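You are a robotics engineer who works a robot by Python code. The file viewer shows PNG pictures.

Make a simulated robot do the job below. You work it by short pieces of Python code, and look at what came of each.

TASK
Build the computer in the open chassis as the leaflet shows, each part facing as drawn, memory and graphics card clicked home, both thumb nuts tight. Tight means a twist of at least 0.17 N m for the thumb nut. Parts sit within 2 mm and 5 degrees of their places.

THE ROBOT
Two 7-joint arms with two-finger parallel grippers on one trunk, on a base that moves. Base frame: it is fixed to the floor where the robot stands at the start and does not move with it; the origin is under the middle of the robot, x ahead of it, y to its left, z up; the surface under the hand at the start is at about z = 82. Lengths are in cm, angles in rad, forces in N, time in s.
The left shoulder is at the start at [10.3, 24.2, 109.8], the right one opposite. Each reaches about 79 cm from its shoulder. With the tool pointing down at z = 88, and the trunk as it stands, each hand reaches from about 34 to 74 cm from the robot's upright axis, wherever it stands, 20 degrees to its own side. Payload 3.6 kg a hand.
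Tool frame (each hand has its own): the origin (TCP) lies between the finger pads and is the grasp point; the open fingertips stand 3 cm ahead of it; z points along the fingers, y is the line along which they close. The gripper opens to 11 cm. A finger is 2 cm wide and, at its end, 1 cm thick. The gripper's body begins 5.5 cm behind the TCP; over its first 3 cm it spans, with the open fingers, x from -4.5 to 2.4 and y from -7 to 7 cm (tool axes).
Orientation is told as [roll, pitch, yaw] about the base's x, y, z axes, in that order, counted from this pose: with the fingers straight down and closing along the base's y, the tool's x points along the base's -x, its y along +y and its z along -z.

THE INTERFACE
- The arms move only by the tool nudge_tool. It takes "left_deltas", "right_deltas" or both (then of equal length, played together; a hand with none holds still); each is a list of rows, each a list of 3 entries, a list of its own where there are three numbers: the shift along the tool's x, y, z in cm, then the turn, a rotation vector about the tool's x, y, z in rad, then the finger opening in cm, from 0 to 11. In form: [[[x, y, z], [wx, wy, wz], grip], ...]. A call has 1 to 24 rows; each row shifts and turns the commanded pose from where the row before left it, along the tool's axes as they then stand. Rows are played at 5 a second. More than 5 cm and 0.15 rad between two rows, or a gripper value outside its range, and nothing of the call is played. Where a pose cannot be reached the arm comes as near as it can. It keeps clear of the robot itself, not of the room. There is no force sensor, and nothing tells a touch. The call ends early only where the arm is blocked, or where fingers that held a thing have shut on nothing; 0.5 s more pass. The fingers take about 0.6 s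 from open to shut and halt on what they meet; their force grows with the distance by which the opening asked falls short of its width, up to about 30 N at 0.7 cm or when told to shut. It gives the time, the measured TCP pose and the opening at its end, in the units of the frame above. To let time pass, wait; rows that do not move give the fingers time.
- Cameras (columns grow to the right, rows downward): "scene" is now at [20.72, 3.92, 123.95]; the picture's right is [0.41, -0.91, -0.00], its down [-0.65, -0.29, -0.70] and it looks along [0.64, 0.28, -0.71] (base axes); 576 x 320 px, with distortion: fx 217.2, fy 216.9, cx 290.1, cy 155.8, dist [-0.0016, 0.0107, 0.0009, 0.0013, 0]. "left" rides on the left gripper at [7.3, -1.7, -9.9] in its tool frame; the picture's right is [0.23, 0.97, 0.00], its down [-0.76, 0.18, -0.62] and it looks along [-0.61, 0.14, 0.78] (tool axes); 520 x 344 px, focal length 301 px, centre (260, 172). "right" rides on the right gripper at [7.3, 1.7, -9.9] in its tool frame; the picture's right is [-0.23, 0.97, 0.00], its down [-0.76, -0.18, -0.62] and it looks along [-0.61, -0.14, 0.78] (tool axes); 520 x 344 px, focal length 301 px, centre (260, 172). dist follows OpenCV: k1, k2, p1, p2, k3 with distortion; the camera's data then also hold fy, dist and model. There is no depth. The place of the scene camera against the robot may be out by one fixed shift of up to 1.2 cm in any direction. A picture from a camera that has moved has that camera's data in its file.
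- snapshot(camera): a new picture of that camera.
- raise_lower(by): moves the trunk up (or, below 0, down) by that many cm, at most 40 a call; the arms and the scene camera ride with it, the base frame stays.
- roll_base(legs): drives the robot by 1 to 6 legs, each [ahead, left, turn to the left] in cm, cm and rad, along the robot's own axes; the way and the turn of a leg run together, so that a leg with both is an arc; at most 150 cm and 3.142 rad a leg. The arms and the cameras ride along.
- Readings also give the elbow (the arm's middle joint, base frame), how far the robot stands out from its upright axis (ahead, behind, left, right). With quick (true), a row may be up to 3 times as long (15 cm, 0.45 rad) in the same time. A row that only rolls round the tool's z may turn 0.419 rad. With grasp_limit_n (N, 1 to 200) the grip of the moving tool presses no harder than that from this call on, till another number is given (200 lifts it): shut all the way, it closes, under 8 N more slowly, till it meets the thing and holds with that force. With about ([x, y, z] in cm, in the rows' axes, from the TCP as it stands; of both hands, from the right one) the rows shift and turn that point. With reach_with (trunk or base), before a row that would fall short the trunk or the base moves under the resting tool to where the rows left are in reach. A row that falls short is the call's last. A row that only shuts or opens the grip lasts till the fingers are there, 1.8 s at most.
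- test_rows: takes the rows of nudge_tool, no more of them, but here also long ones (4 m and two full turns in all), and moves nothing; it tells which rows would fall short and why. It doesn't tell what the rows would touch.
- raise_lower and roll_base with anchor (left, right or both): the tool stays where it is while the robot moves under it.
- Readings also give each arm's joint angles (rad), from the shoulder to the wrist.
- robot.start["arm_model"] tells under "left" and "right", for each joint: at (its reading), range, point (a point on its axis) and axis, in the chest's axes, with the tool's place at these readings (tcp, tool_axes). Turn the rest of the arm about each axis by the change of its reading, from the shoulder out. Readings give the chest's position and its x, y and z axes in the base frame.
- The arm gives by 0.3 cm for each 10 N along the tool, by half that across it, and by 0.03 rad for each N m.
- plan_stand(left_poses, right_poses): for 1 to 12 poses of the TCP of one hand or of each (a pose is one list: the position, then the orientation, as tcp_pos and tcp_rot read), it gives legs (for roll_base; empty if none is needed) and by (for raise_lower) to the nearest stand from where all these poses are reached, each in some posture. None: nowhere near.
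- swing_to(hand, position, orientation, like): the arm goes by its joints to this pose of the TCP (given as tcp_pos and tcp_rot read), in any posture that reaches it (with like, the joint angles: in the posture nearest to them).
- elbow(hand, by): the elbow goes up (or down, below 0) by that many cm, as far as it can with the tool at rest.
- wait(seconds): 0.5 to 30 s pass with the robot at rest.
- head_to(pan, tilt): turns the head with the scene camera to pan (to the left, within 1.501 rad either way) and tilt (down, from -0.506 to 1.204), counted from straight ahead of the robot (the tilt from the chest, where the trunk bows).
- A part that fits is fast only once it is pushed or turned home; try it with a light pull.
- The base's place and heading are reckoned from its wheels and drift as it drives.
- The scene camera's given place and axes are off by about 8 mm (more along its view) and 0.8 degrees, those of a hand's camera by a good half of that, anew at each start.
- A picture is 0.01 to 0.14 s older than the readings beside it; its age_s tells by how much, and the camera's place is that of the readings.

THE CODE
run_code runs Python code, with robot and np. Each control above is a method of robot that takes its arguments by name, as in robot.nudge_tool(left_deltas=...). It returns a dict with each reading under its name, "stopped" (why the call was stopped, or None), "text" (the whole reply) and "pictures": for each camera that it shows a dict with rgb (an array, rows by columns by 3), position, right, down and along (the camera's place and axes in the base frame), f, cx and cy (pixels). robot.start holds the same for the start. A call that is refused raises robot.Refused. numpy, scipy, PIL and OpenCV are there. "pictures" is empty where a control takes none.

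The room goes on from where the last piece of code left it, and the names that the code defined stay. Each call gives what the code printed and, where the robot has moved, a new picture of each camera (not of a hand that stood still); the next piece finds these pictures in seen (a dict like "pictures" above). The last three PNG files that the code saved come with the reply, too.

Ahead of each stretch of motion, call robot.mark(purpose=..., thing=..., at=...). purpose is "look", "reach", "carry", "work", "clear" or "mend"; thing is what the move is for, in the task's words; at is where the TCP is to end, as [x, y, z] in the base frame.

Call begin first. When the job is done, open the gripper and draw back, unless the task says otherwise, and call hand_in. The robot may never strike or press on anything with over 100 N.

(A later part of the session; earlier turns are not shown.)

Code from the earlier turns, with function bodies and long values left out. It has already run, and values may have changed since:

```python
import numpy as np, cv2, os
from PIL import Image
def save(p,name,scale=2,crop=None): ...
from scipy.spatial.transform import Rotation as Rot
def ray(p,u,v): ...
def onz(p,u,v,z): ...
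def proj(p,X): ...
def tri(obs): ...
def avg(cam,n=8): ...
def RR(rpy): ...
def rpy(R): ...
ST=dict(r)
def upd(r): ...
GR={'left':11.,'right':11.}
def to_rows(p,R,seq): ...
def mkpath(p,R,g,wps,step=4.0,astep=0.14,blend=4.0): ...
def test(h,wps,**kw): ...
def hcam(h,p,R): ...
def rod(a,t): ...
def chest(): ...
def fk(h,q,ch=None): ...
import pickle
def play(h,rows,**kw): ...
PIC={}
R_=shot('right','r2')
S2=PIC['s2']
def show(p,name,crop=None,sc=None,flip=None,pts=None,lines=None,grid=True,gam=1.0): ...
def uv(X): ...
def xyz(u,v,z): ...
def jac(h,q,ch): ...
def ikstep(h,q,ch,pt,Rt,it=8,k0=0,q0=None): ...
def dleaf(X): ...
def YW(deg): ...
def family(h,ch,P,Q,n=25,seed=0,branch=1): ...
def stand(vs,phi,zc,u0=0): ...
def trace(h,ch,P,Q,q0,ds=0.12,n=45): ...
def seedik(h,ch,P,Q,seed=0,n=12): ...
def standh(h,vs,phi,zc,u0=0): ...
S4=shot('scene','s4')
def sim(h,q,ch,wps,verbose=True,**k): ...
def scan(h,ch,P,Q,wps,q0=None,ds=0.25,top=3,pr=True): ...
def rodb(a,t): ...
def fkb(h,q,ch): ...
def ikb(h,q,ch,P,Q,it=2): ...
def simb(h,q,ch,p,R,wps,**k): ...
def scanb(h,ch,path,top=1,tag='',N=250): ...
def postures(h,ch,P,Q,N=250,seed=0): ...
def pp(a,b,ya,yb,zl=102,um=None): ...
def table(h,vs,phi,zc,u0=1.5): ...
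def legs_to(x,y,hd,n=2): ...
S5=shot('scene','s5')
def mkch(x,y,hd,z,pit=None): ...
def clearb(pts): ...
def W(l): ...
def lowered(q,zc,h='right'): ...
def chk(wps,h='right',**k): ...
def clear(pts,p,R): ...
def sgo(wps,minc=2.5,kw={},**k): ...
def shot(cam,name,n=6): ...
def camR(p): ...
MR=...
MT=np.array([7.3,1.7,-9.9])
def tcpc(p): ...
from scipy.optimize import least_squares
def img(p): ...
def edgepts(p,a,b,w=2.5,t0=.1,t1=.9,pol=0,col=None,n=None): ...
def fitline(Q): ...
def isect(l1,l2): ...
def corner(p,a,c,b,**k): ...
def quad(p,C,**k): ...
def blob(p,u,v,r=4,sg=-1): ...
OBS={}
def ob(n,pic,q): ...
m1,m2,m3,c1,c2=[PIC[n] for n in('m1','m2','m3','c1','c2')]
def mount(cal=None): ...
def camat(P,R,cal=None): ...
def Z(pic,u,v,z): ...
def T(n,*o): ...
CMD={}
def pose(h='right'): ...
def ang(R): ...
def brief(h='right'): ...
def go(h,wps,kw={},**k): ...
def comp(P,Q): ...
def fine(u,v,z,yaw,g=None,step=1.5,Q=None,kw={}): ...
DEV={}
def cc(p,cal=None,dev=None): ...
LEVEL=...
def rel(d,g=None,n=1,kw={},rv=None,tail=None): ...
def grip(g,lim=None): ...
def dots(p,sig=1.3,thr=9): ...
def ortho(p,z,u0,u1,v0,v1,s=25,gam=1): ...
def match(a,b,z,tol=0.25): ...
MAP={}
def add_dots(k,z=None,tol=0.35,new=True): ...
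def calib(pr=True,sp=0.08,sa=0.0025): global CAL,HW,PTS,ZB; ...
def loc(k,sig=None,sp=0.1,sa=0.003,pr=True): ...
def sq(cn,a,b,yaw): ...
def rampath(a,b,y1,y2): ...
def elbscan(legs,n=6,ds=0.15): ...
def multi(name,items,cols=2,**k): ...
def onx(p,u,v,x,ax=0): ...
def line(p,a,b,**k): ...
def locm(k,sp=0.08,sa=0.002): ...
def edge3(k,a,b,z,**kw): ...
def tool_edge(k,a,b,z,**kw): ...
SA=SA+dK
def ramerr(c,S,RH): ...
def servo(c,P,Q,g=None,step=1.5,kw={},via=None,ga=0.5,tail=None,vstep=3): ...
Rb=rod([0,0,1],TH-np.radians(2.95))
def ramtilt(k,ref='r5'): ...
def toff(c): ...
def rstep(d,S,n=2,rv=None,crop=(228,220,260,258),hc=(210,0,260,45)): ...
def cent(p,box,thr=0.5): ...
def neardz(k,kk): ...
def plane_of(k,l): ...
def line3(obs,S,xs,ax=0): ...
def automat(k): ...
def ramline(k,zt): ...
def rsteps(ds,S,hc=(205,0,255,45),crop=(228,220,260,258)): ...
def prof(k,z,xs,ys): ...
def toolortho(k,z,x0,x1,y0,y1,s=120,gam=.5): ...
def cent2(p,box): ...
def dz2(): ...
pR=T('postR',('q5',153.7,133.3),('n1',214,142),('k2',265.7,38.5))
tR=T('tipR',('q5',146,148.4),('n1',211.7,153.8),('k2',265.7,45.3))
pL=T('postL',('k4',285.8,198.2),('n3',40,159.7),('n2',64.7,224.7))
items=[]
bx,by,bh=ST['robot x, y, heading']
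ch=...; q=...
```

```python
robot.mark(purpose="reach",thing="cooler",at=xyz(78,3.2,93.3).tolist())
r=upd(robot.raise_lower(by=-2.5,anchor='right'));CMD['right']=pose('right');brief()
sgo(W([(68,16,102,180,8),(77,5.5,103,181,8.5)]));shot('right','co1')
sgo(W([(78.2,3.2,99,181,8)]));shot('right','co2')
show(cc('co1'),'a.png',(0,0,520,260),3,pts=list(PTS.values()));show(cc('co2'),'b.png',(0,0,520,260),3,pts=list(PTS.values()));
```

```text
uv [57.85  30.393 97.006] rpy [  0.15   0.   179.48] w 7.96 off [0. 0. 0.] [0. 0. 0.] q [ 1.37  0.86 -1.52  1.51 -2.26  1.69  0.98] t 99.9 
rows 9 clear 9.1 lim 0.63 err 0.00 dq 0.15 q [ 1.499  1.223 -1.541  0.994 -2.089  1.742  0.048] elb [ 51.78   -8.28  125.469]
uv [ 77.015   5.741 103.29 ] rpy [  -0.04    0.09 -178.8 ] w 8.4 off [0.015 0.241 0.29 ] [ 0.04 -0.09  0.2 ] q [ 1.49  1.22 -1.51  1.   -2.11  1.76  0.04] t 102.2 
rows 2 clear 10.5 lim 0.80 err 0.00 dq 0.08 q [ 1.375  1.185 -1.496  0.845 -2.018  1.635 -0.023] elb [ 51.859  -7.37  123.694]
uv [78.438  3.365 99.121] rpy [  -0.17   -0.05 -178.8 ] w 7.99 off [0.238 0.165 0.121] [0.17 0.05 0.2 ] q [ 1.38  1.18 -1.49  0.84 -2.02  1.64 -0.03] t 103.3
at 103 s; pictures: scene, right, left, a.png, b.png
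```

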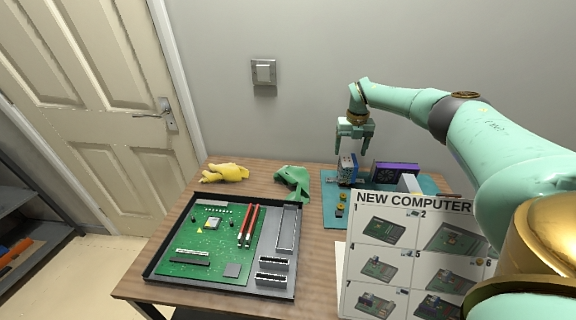

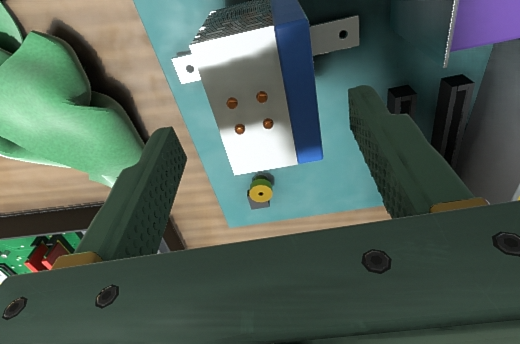

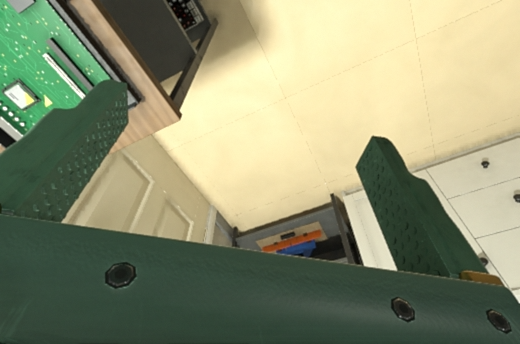

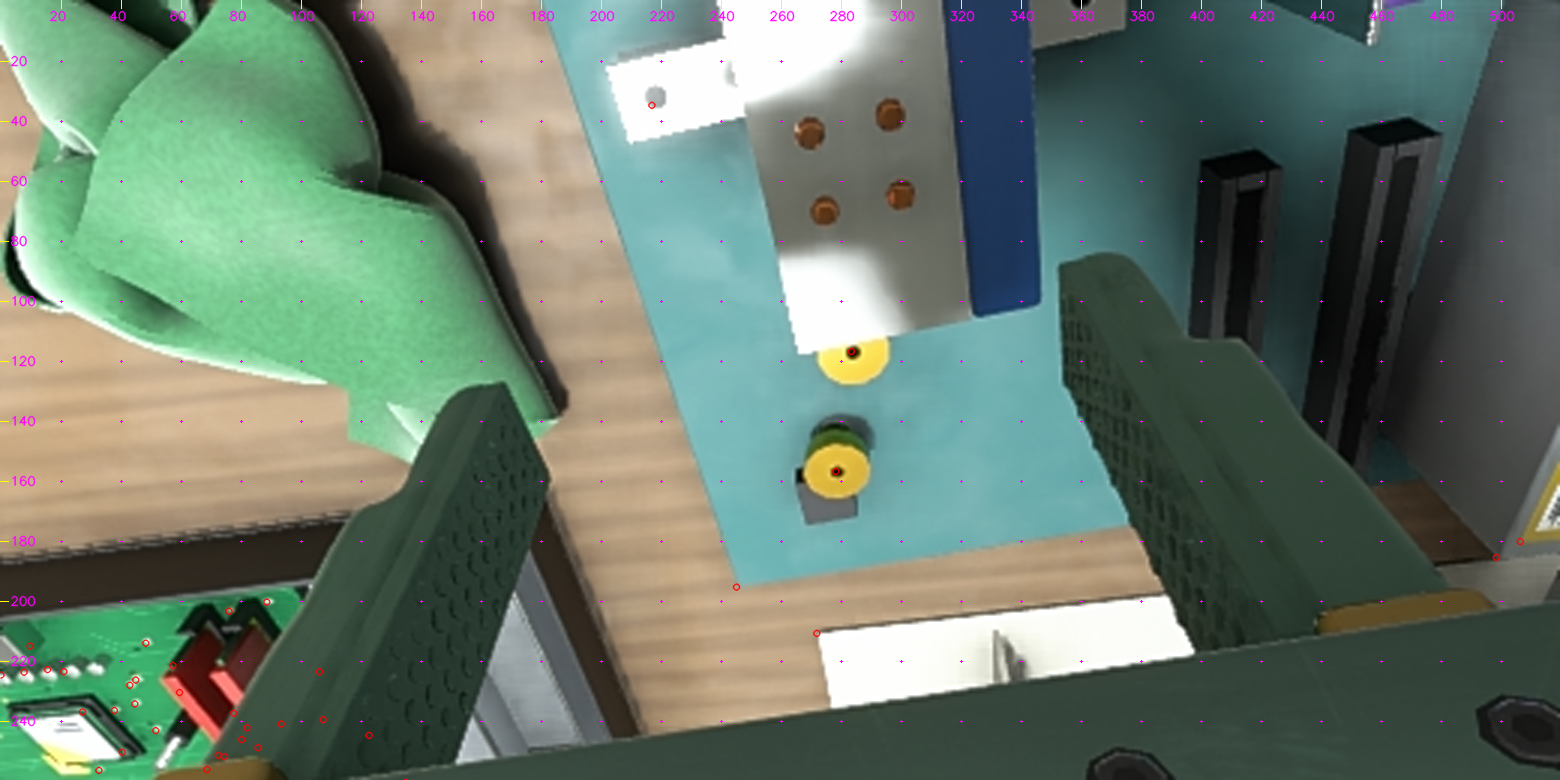

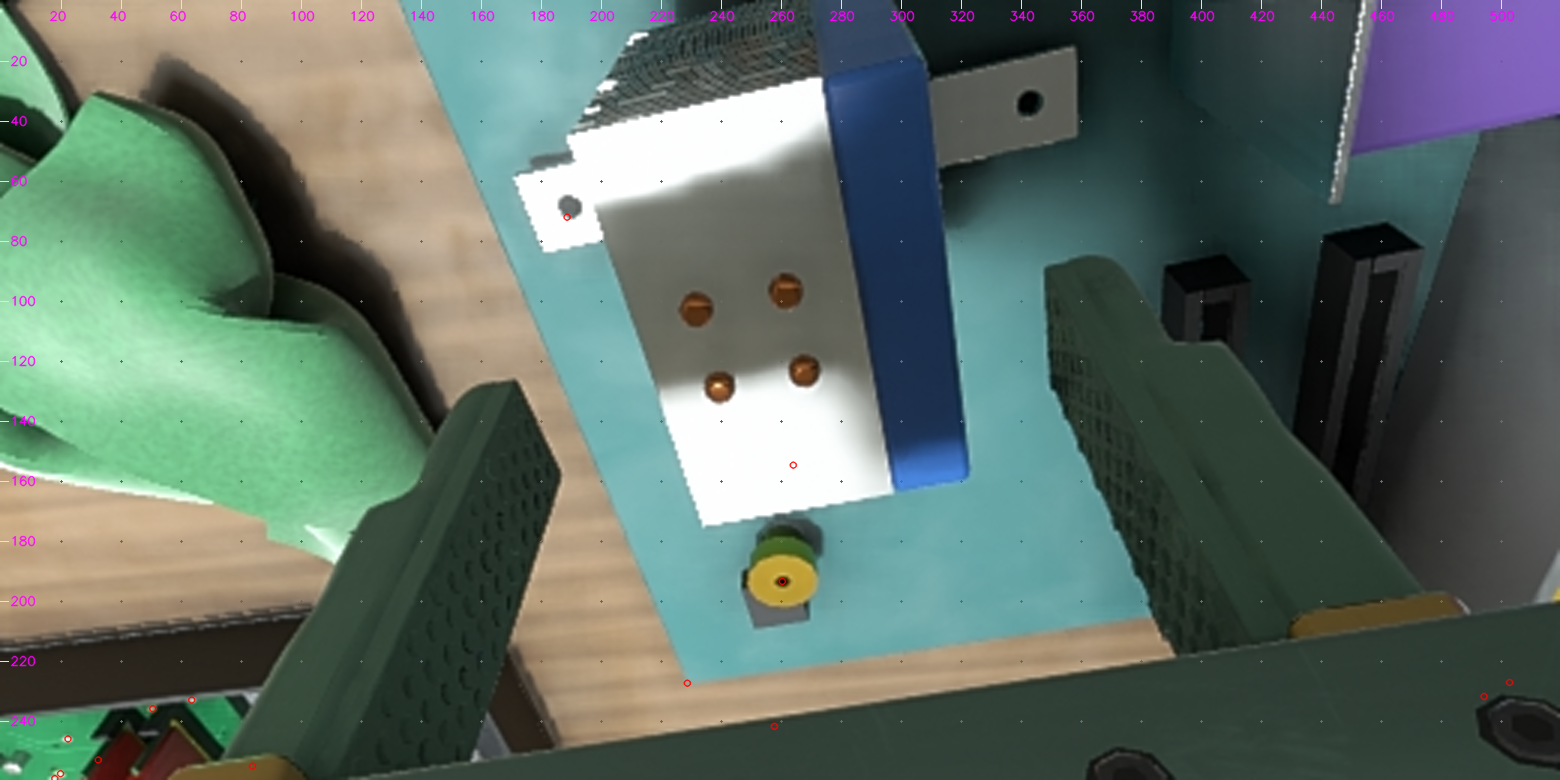

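```python
co1,co2=PIC['co1'],PIC['co2'];Wt=(1,0,0)
ob('nutA','co1',blob(co1,278.3,156.7,4));ob('nutB','co1',blob(co1,283.7,117,4));ob('nutA','co2',blob(co2,260.3,193.3,4))
ob('mat','co1',corner(co1,(230,143),(246,194.7),(370,175.7),col=(-1,.5,.5)));ob('mat','co2',corner(co2,(190,135),(229.5,227),(380,206),col=(-1,.5,.5)))
ob('foot','co1',corner(co1,(277,234),(272.3,210.5),(385,198.5)))
ob('holeL','co1',blob(co1,218,31.7,6));ob('holeL','co2',blob(co2,189.3,68.3,6));ob('holeL','m1',(332.8,167.2));OBS['holeL'].pop('c1',None)
ob('holeR','co2',blob(co2,342.5,34,7));ob('holeR','m2',blob(m2,373.5,41,6))
ob('bLn','co1',corner(co1,(202,22),(209,47),(245,38.7),col=Wt));ob('bLn','co2',corner(co2,(171,58),(181,83.7),(200,79.5),col=Wt));ob('bLn','m1',corner(m1,(308,177),(334.3,157),(343.5,165.5),col=Wt))
ob('bLf','co1',corner(co1,(209,47),(202,22),(238,12.5),col=Wt));ob('bLf','co2',corner(co2,(181,83.7),(171,58),(189,54),col=Wt));ob('bLf','m1',corner(m1,(334.3,157),(343.5,165.5),(323,181.5),col=Wt))
ob('bRn','co2',corner(co2,(358,15),(358.7,44.7),(316,55),col=Wt));ob('bRf','co2',corner(co2,(312,26),(358,15),(358.7,44.7),col=Wt))
ob('bRn','m2',corner(m2,(365,28),(359.7,53.5),(381,53.7),col=Wt));ob('bRf','m2',corner(m2,(359.7,53.5),(381.5,53.7),(387,31),col=Wt))
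for n,q in zip(('tFL','tFJ','tNJ','tNL'),quad(co2,[(188.5,44.5),(274,25),(297.3,163.7),(234,175)],col=Wt)): ob(n,'co2',q)
ob('tNL','co1',corner(co1,(249,42),(265.7,117.7),(323,105.5),col=Wt));ob('tNJ','co1',corner(co1,(297,111),(323.7,105.5),(314.5,5),col=Wt))
ob('tNL','m1',corner(m1,(282,231.5),(304.5,216.5),(322,229)))
LEVEL+=[['holeL','holeR','bLn','bLf','bRn','bRf'],['tNL','tNJ']]
calib(False)
for n in('holeL','holeR','bLn','bLf','bRn','bRf','tNL','tNJ','nutA','nutB','mat'):print(n,uv(PTS[n]),[np.round(proj(cc(k),PTS[n])[0]-q,1).tolist() for k,q in OBS[n].items()])
zt=PTS['tNL'][2]
for n in('tFL','tFJ'):print(n,Z('co2',*OBS[n]['co2'],zt))
print('fan edge',edge3('co2',(308.5,25),(322.7,155),zt-0.1,col=(0,-1,1)));c=cc('co2');print(uv(c['Pt']),ang(c['Qt']))
```

```text
cal [-0.355 -0.127  0.532] [ 0.095  0.055 -0.037] [0.964 0.057] sd [0.017 0.011 0.027] [0.037 0.043 0.047] med px 0.058309763012772464 ZB 83.527 0.036 [ 0.005 -0.051]
holeL [78.002  9.459 83.843] [[-0.5, -0.4], [-0.1, -0.2], [0.1, 0.0]]
holeR [78.124 -2.93  83.85 ] [[0.0, -0.0], [-0.0, -0.0]]
bLn [76.87  10.682 83.807] [[0.0, -0.1], [-0.0, 0.2], [0.1, 0.3]]
bLf [79.092 10.683 83.845] [[0.2, 0.2], [-0.1, -0.2], [0.3, -0.0]]
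bRn [77.034 -4.14  83.859] [[0.0, -0.1], [-0.1, -0.1]]
bRf [79.221 -4.128 83.822] [[-0.1, 0.1], [0.2, 0.2]]
tNL [73.993  6.052 93.724] [[-0.1, -0.3], [0.0, 0.2], [-0.1, 0.0]]
tNJ [73.935  2.019 93.709] [[0.0, 0.9], [-0.0, -0.4]]
nutA [64.11   6.417 84.872] [[0.1, 0.0], [0.0, 0.0], [0.0, -0.0], [0.0, -0.0], [0.0, 0.0], [-0.0, 0.0], [0.0, 0.0], [0.1, 0.0]]
nutB [68.973  5.046 84.874] [[0.0, 0.1], [0.0, -0.0], [0.0, 0.0], [-0.0, -0.1]]
mat [56.988 12.077 82.522] [[-0.2, -0.1], [-0.3, -0.0], [-0.1, -0.0], [0.0, -0.0], [-0.2, 0.1], [-0.0, -0.1]]
tFL [82.054  6.152 93.724]
tFJ [82.075  2.081 93.724]
fan edge [[81.709  0.492 93.624]
 [74.317  0.485 93.624]]
[78.425  3.388 99.12 ] [  -0.122    0.002 -178.866]
at 103 s; pictures: none, as the robot has not moved
```

```python
Pg=xyz(78.06,3.28,93.6);Qg=YW(180.56)
chk([(Pg,Qg,None)])
servo(c,Pg,Qg,7.0,step=1.8);shot('right','co3');co3=PIC['co3'];c=cc('co3')
show(c,'a.png',(0,0,520,260),3,pts=[PTS[n] for n in PTS if n not in MAP]);
```

```text
rows 2 clear 8.1 lim 0.70 err 0.00 dq 0.07 q [ 1.24   1.111 -1.463  0.736 -1.932  1.5   -0.01 ] elb [ 51.889  -5.685 121.132]
uv [78.025  3.034 93.53 ] rpy [   0.01   -0.31 -179.37] w 6.97 off [ 0.191 -0.058  0.05 ] [0.05 0.31 0.14] q [ 1.24  1.11 -1.46  0.74 -1.93  1.5  -0.02] t 104.8
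at 105 s; pictures: scene, right, a.png
```

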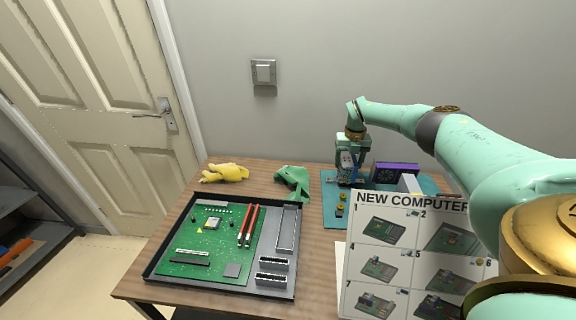

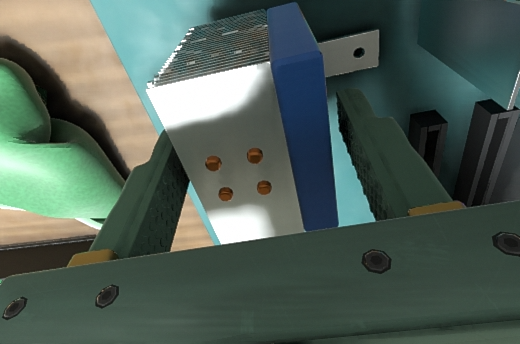

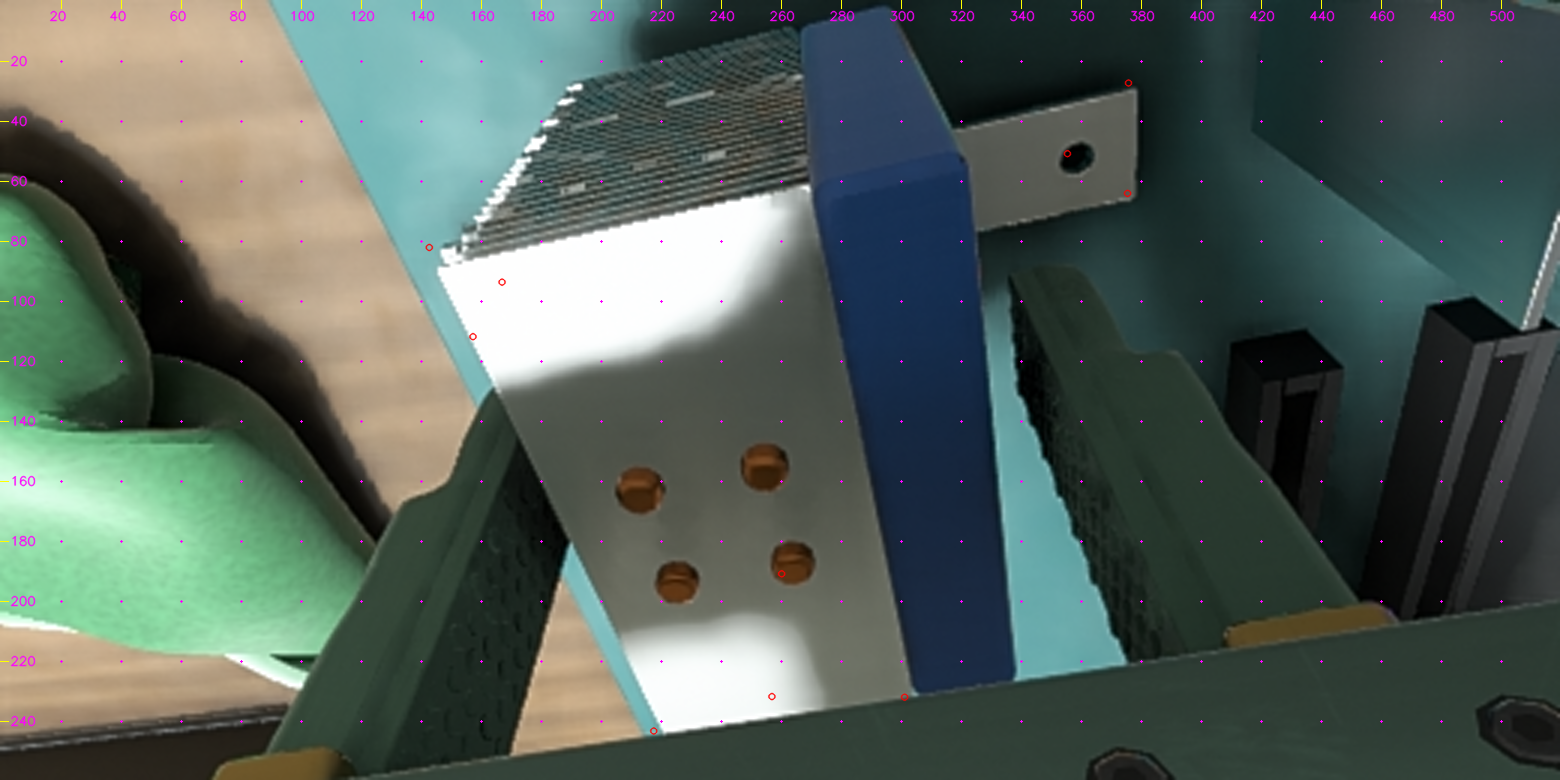

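```python
for n in('tFL','tFJ'): PTS[n]=onz(cc('co2'),*OBS[n]['co2'],PTS['tNL'][2])
CO={n:PTS[n].copy() for n in('holeL','holeR','bLn','bLf','bRn','bRf','tNL','tNJ','tFL','tFJ')}
def coolobs(k,guess,w=3):
    """guess: name -> pixel; returns refined pixels"""
    p=PIC[k];g=guess;o={};ext=lambda a,b,t:g[a]+(g[b]-g[a])*t
    o['bRf']=corner(p,ext('bRf','bLf',.22),g['bRf'],g['bRn'],col=Wt,w=w);o['bRn']=corner(p,g['bRf'],g['bRn'],ext('bRn','bLn',.2),col=Wt,w=w)
    o['tFL']=corner(p,g['tNL'],g['tFL'],g['tFJ'],col=Wt,w=w);o['tFJ']=corner(p,g['tFL'],g['tFJ'],g['tNJ'],col=Wt,w=w)
    o['holeR']=blob(p,*g['holeR'],8.5);return o
g={n:proj(c,X)[0]+[3,1.5] for n,X in CO.items()};o=coolobs('co3',g)
for n,q in o.items(): ob(n,'co3',q)
c=locm('co3',sp=.15)
d=uv(Pg-c['Pt']);print(d);assert np.abs(d).max()<.4
rel((0,d[1],0),tail=0);shot('right','co4');c=cc('co4')
show(c,'a.png',(0,0,520,260),3,pts=list(CO.values()));
```

```text
co3 5 dev [0.078 0.144 0.02 ] [ 0.081 -0.102  0.046] res [-0.  -0.1  0.1 -0.3 -0.2  0.1 -0.1  0.   0.1  0.1] 
  true [78.13   3.199 93.549] [  -0.074   -0.208 -179.321]
[-0.07   0.081  0.051]
uv [78.129  3.277 93.417] rpy [   0.03    0.02 -179.23] w 5.6 off [ 0.294  0.104 -0.063] [ 0.03 -0.02  0.28] q [ 1.24  1.12 -1.46  0.74 -1.93  1.5  -0.01] t 105.8
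at 106 s; pictures: scene, right, a.png
```

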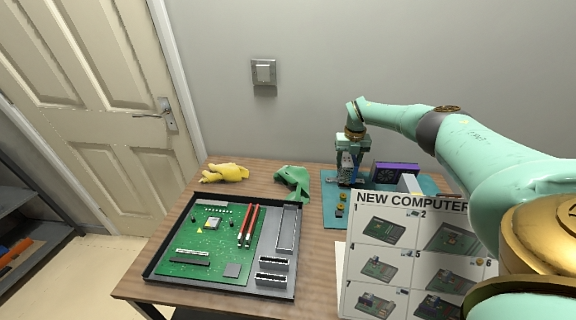

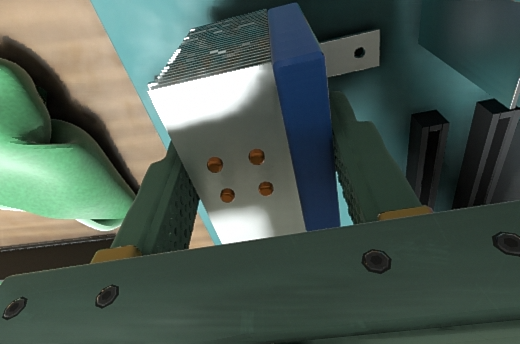

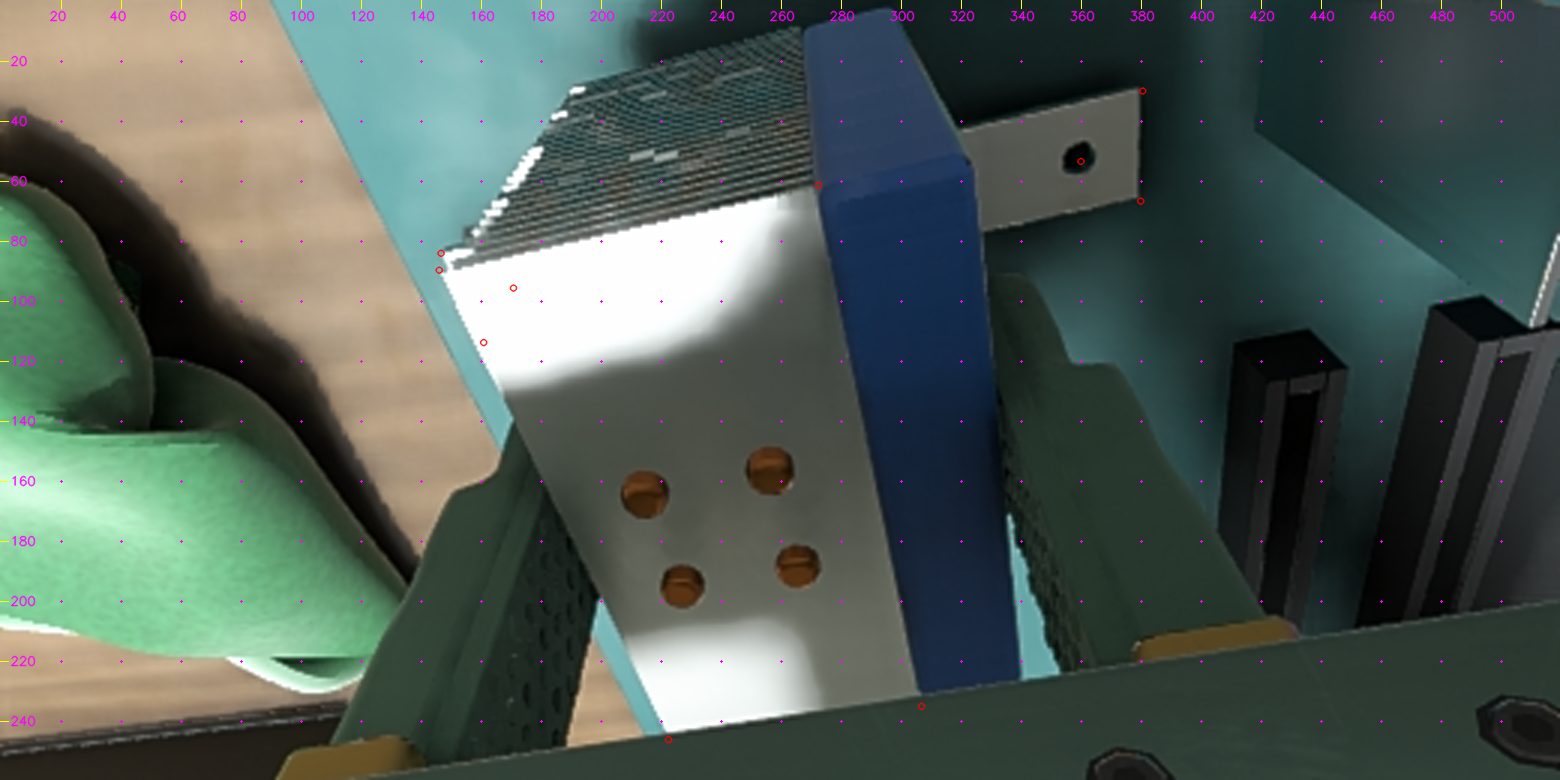

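```python
robot.mark(purpose="carry",thing="cooler",at=xyz(55.2,46.8,95.5).tolist())
p,R=CMD['right']
sgo([(p+[0,0,2],None,None,1.0),(p+[0,0,8.5],None,None,3),(xyz(55.0,30.8,101),YW(177.2),None)],blend=3)
shot('right','co5');c=loc('co5')
show(c,'a.png',(0,0,520,260),3);
```

```text
rows 13 clear 8.6 lim 0.57 err 0.00 dq 0.18 q [ 1.413  0.879 -1.469  1.646 -2.297  1.813  1.077] elb [ 52.856   2.039 122.476]
uv [ 54.945  30.814 101.063] rpy [  0.02   0.13 177.41] w 5.6 off [-0.055  0.014  0.063] [-0.02 -0.13  0.21] q [ 1.42  0.88 -1.48  1.66 -2.29  1.81  1.08] t 108.9 
co5 matched 24 of 28
  dev [-0.018  0.024 -0.001] [-0.017 -0.006  0.049] rms px 0.1
  true [ 54.928  30.833 101.062] [  0.035   0.134 177.459]
at 109 s; pictures: scene, right, a.png
```

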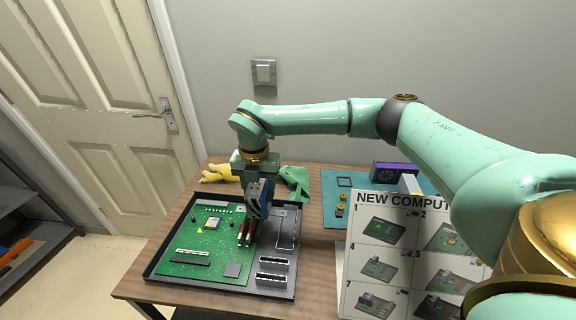

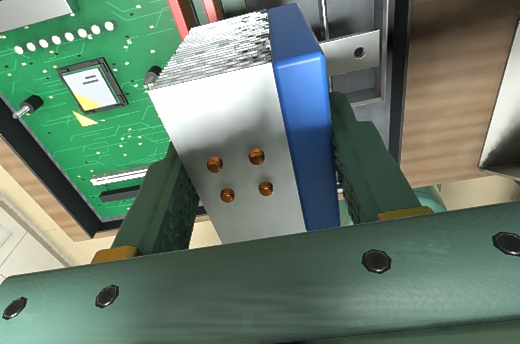

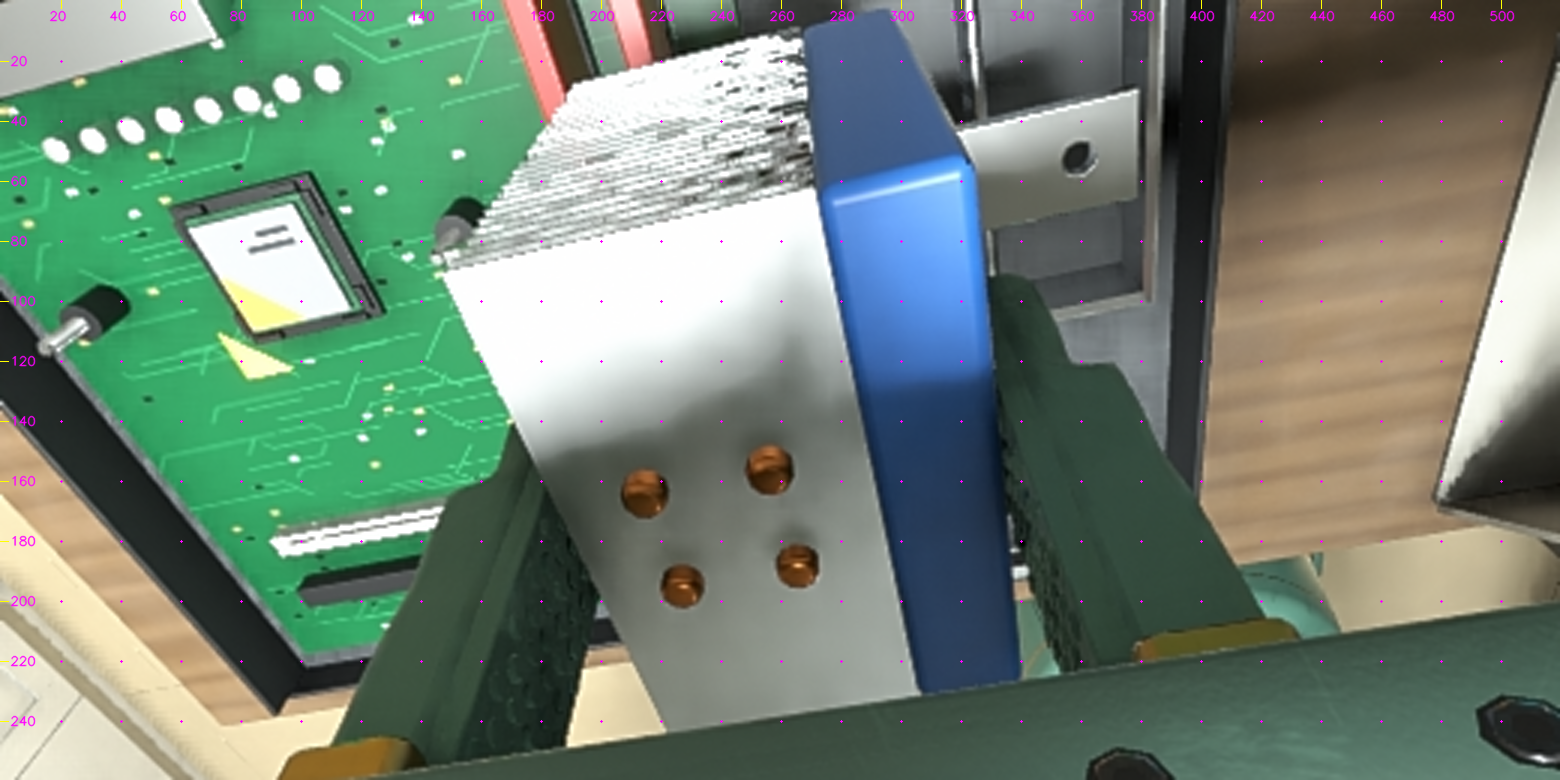

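```python
for p_ in PIC.values():
    if p_['cam']=='right': cc(p_)
ODO=[np.eye(3),np.zeros(3)]
def tcpc(p):
    R=Rot.from_matrix(camR(p)).as_matrix()@MR.T;return ODO[0]@(p['position']-R@MT)+ODO[1],ODO[0]@R
def chest(): return ODO[0]@np.array(ST['chest position'],float)+ODO[1],ODO[0]@np.array(ST['chest axes'],float).T
def rebase(k):
    """take a picture's planar deviation as odometry drift"""
    p=PIC[k];c=cc(k);Rz=rod([0,0,1],DEV[k][5]);t=c['Pt']-Rz@p['P'];t[2]=0
    ODO[1]=Rz@ODO[1]+t;ODO[0]=Rz@ODO[0];p['P'],p['Q']=tcpc(p);DEV[k]=np.zeros(6);CMD['right']=(Rz@CMD['right'][0]+t,Rz@CMD['right'][1])
    print('odo',np.degrees(np.arctan2(ODO[0][1,0],ODO[0][0,0])),ODO[1])
def shift_base(du,dv,dh=0,**kw):
    bx,by,bh=ST['robot x, y, heading'];b=np.array([bx,by,0])+ODO[0].T@xyz(du,dv,0)
    r=upd(robot.roll_base(legs=legs_to(b[0],b[1],bh+dh,1),**kw));CMD['right']=pose('right');brief();print(ST['robot x, y, heading'])
shift_base(0.7,16)
shot('right','co6');c=loc('co6',sp=0.6,sa=0.006)
show(c,'a.png',(0,0,520,260),3,pts=[xyz(*tR),xyz(*pR)]+[PTS[n] for n in PTS if n in MAP]);
```

```text
uv [ 55.473  46.599 101.106] rpy [ -0.11   0.05 177.41] w 5.6 off [0. 0. 0.] [0. 0. 0.] q [ 1.42  0.88 -1.48  1.66 -2.29  1.81  1.08] t 111.5 
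[-5.27, 29.26, 1.055]
co6 matched 8 of 8
  dev [ 0.073  0.18  -0.062] [-0.158  0.053  0.092] rms px 0.18
  true [ 55.532  46.737 101.045] [  0.049   0.009 177.507]
at 112 s; pictures: scene, right, left, a.png
```

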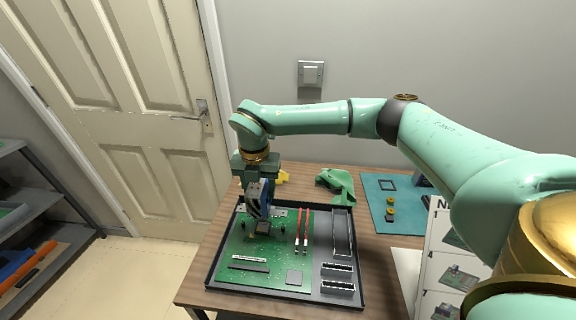

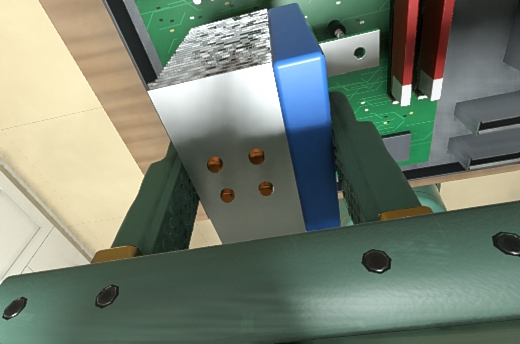

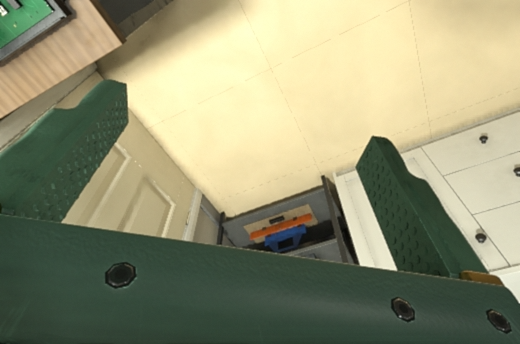

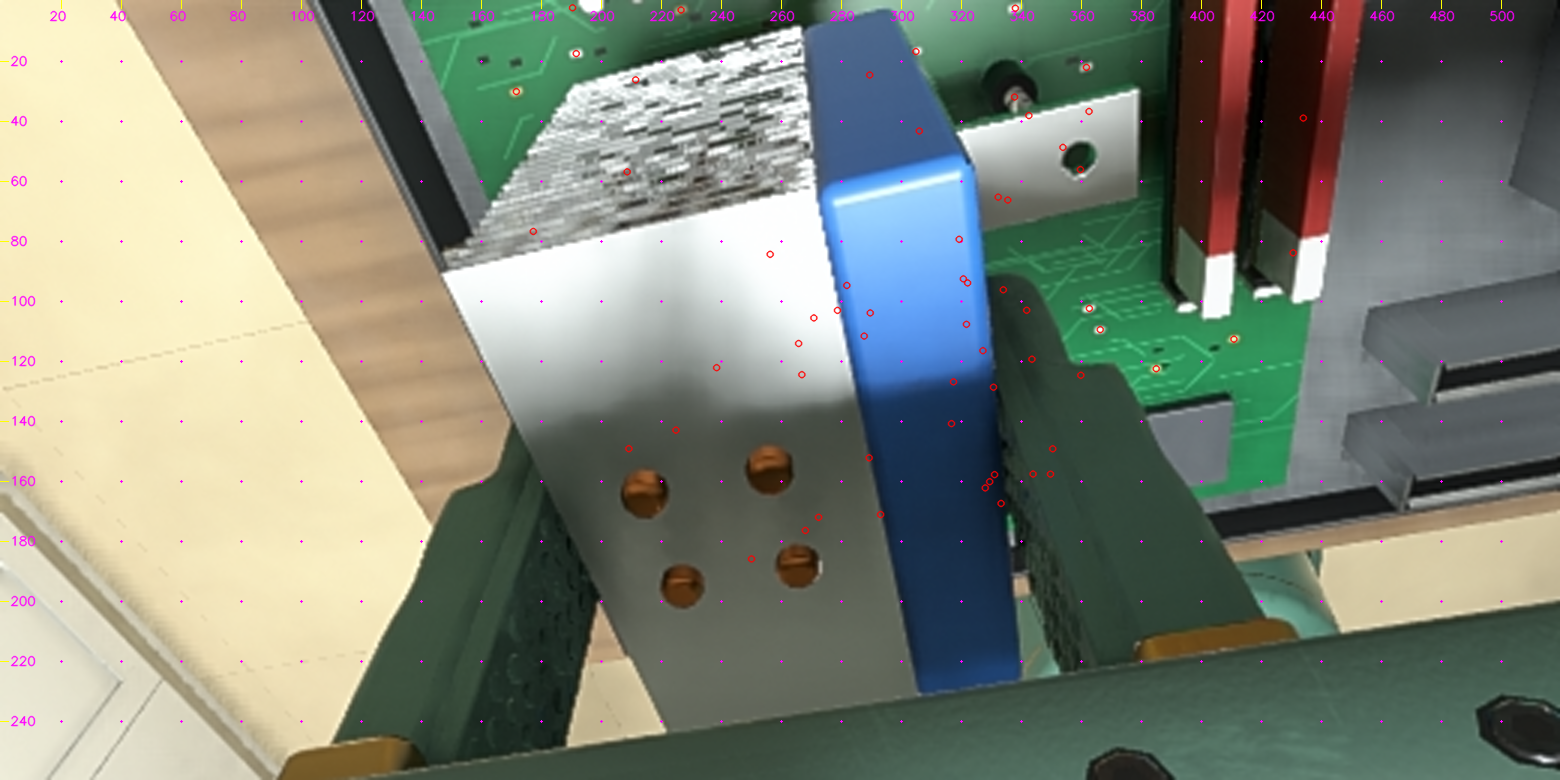

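```python
rebase('co6');c=loc('co6')
c3=cc('co3');CH0={n:c3['Qt'].T@(X-c3['Pt']) for n,X in CO.items()};C0=camat(np.zeros(3),np.eye(3))
def fit_inhand(H0,o,sp=0.15,sa=0.006):
    ns=[n for n in o if np.isfinite(o[n]).all()];X=np.array([H0[n] for n in ns]);U=np.array([o[n] for n in ns])
    tf=lambda x,X:X@Rot.from_rotvec(x[3:]).as_matrix().T+x[:3]
    s=least_squares(lambda x:np.r_[(proj(C0,tf(x,X))-U).ravel()/0.3,x[:3]/sp,x[3:]/sa],np.zeros(6),x_scale='jac',loss='soft_l1')
    print('  in hand',s.x[:3],np.degrees(s.x[3:]),np.round(s.fun[:-6]*.3,1));return {n:tf(s.x,v) for n,v in H0.items()}
g={n:proj(C0,X)[0]+[1,0.5] for n,X in CH0.items()}
for k in('co4','co5','co6'):
    o=coolobs(k,g);o.pop('holeR');CH=fit_inhand(CH0,o);print(CH['holeL'],CH['holeR'])
pR=T('postR',('q5',153.7,133.3),('n1',214,142),('k2',265.7,38.5));pL=T('postL',('k4',285.8,198.2),('n3',40,159.7),('n2',64.7,224.7))
PL,PR=xyz(*pL),xyz(*pR)
def coolerr(c): print('   L',uv(c['Pt']+c['Qt']@CH['holeL']-PL),'R',uv(c['Pt']+c['Qt']@CH['holeR']-PR))
d=CH['holeR']-CH['holeL'];yw=177.23+np.degrees(np.arctan2(-d[0],d[1]));Qc=YW(yw);Pc=(PL+PR)/2-Qc@(CH['holeL']+CH['holeR'])/2
coolerr(dict(Pt=Pc,Qt=Qc));coolerr(c)
servo(c,Pc+[0,0,2.7],Qc,step=1.2);shot('right','co7');c=loc('co7');coolerr(c);toff(c)
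show(c,'a.png',(300,0,440,130),gam=.7,pts=[PR,PR+[0,0,1.75]]);show(shot('scene','sco7'),'b.png',(225,185,315,255),gam=.7);
```

```text
odo 0.09211423381483194 [0.12  0.078 0.   ]
co6 matched 8 of 8
  dev [ 0.001 -0.009 -0.045] [-0.075  0.026 -0.014] rms px 0.19
  true [ 55.526  46.708 101.062] [ -0.035   0.031 177.493]
  in hand [-0.032  0.056 -0.04 ] [ 0.115  0.042 -0.185] [-0.1  0.1  0.2 -0.2 -0.  -0.1  0.   0.1]
[-0.064 -6.212  9.661] [-0.049  6.178  9.664]
  in hand [-0.05   0.05  -0.019] [ 0.153  0.014 -0.27 ] [ 0.1 -0.2 -0.1  0.2  0.  -0.1 -0.   0.1]
[-0.095 -6.224  9.679] [-0.062  6.165  9.69 ]
  in hand [-0.016  0.059 -0.108] [ 0.3   -0.112 -0.361] [-0.  -0.2  0.   0.2  0.  -0.2 -0.   0.2]
[-0.093 -6.24   9.574] [-0.04   6.149  9.616]
postR [54.857 40.634 85.094] [[0.2, -0.0], [-0.0, 0.0], [-0.1, 0.1]]
postL [55.458 53.018 85.094] [[0.1, 0.1], [0.2, -0.1], [-0.1, 0.1]]
   L [-0.001 -0.004  0.021] R [ 0.001  0.004 -0.021]
   L [ 0.254 -0.066  6.398] R [ 0.366 -0.062  6.348]
uv [55.333 46.855 97.406] rpy [ -0.01  -0.05 177.04] w 5.6 off [ 0.105  0.049 -0.027] [-0.02  0.06  0.05] q [ 1.34  0.86 -1.48  1.62 -2.31  1.73  1.12] t 112.9 
co7 matched 7 of 7
  dev [-0.106  0.036 -0.046] [0.019 0.156 0.019] rms px 0.1
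  true [55.185 46.896 97.36 ] [ -0.023  -0.203 177.062]
   L [-0.079  0.12   2.695] R [-0.061  0.128  2.648]
   true-cmd [-0.047  0.087 -0.074] [-0.015  0.214  0.069]
at 113 s; pictures: scene, right, a.png, b.png
```

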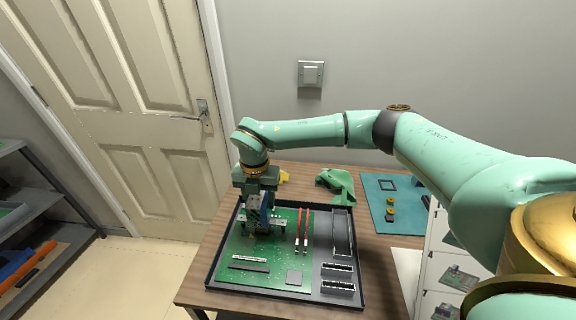

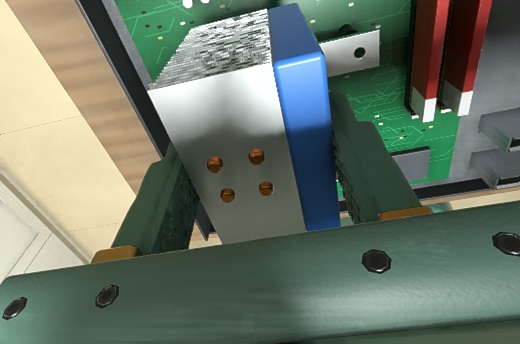

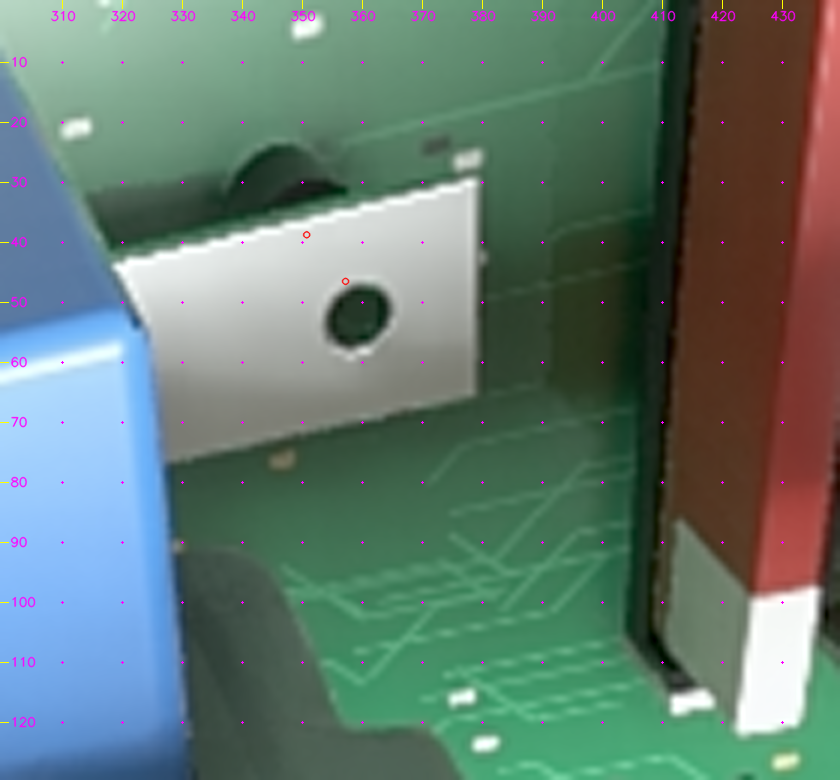

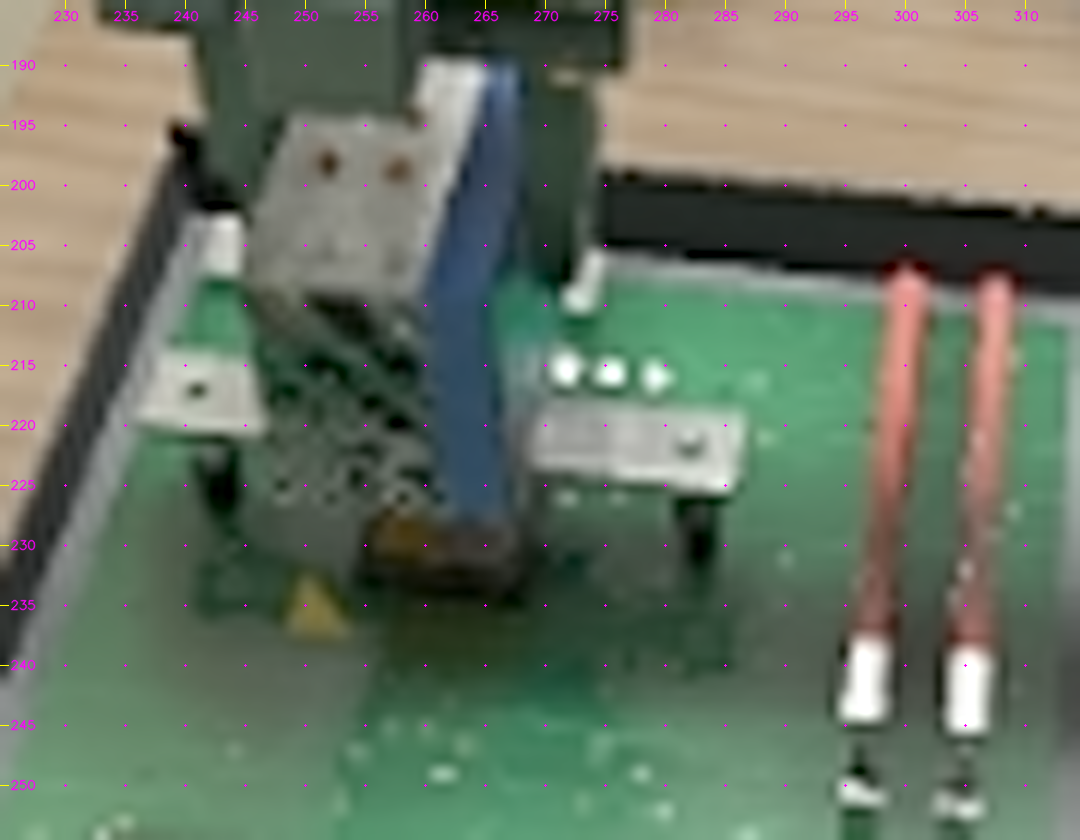

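```python
def steps(ds,tail=None,kw={}):
    p,R=CMD['right'];seq=[(p+xyz(*d),R,GR['right']) for d in ds];CMD['right']=seq[-1][:2];rows=to_rows(p,R,seq)
    if tail is not None: rows.append([[0,0,0],[0,0,0],float(tail)])
    return play('right',rows,**kw)
steps([(0.07,-0.12,-0.25),(0.07,-0.12,-0.6),(0.07,-0.12,-0.9),(0.07,-0.12,-1.15)]);shot('right','co8');c=loc('co8');coolerr(c);toff(c)
multi('a.png',[('co8',(320,10,400,90),8),(shot('scene','sco8'),(225,185,305,255),8)],gam=.7)
```

```text
uv [55.407 46.678 96.221] rpy [ -0.19  -0.12 177.15] w 5.6 off [ 0.11  -0.008 -0.063] [0.16 0.12 0.16] q [ 1.32  0.86 -1.48  1.61 -2.31  1.7   1.12] t 113.9 
co8 matched 8 of 8
  dev [-0.082 -0.002  0.026] [-0.024  0.094 -0.039] rms px 0.09
  true [55.3   46.67  96.247] [ -0.16   -0.209 177.111]
   L [ 0.031 -0.083  1.597] R [ 0.059 -0.075  1.52 ]
   true-cmd [ 0.003 -0.016 -0.037] [0.122 0.22  0.118]
at 114 s; pictures: scene, right, a.png
```

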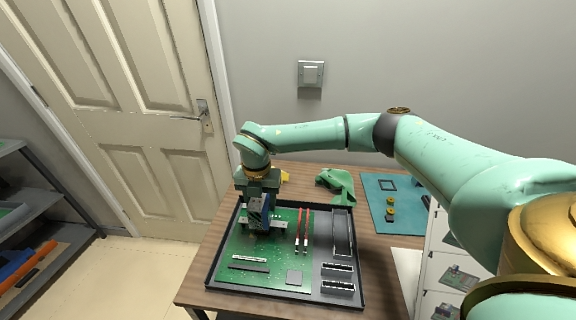

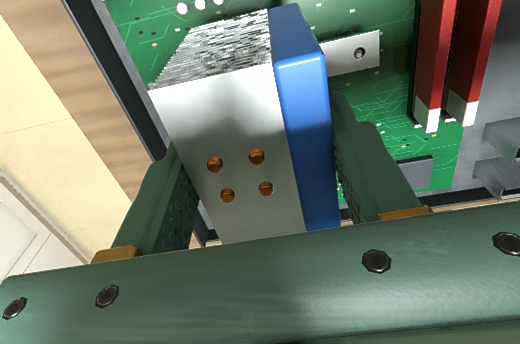

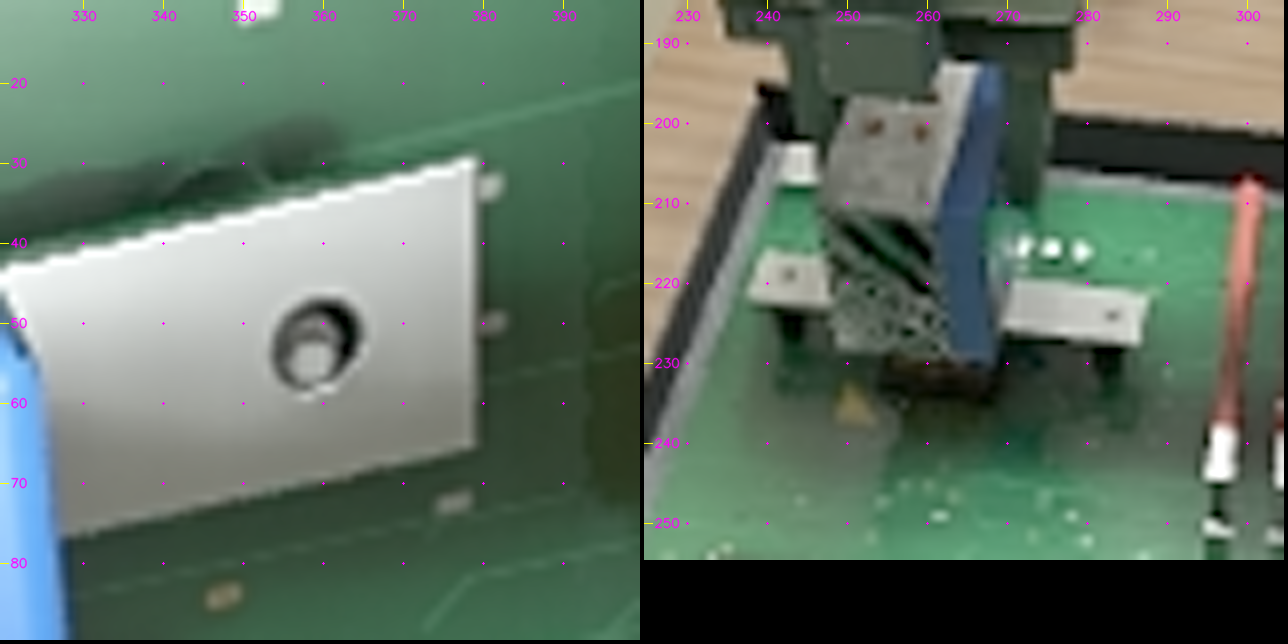

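```python
steps([(-0.03,0.05,-0.4),(-0.03,0.05,-0.8),(-0.03,0.05,-1.1),(-0.03,0.05,-1.3)]);shot('right','co9');c=loc('co9');coolerr(c);toff(c)
multi('a.png',[('co9',(320,10,400,90),8),(shot('scene','sco9'),(225,185,305,255),8)],gam=.7)
```

```text
uv [55.419 46.743 95.214] rpy [  0.08   0.11 177.03] w 5.6 off [0.151 0.007 0.23 ] [-0.13 -0.09  0.04] q [ 1.3   0.85 -1.48  1.6  -2.32  1.68  1.13] t 115.0 
co9 matched 8 of 8
  dev [-0.128 -0.016 -0.08 ] [-0.015  0.132 -0.026] rms px 0.11
  true [55.256 46.723 95.134] [  0.105  -0.024 177.004]
   L [ 0.027 -0.076  0.455] R [ 0.033 -0.067  0.435]
   true-cmd [-0.01  -0.013  0.15 ] [-0.143  0.036  0.011]
at 115 s; pictures: scene, right, a.png
```

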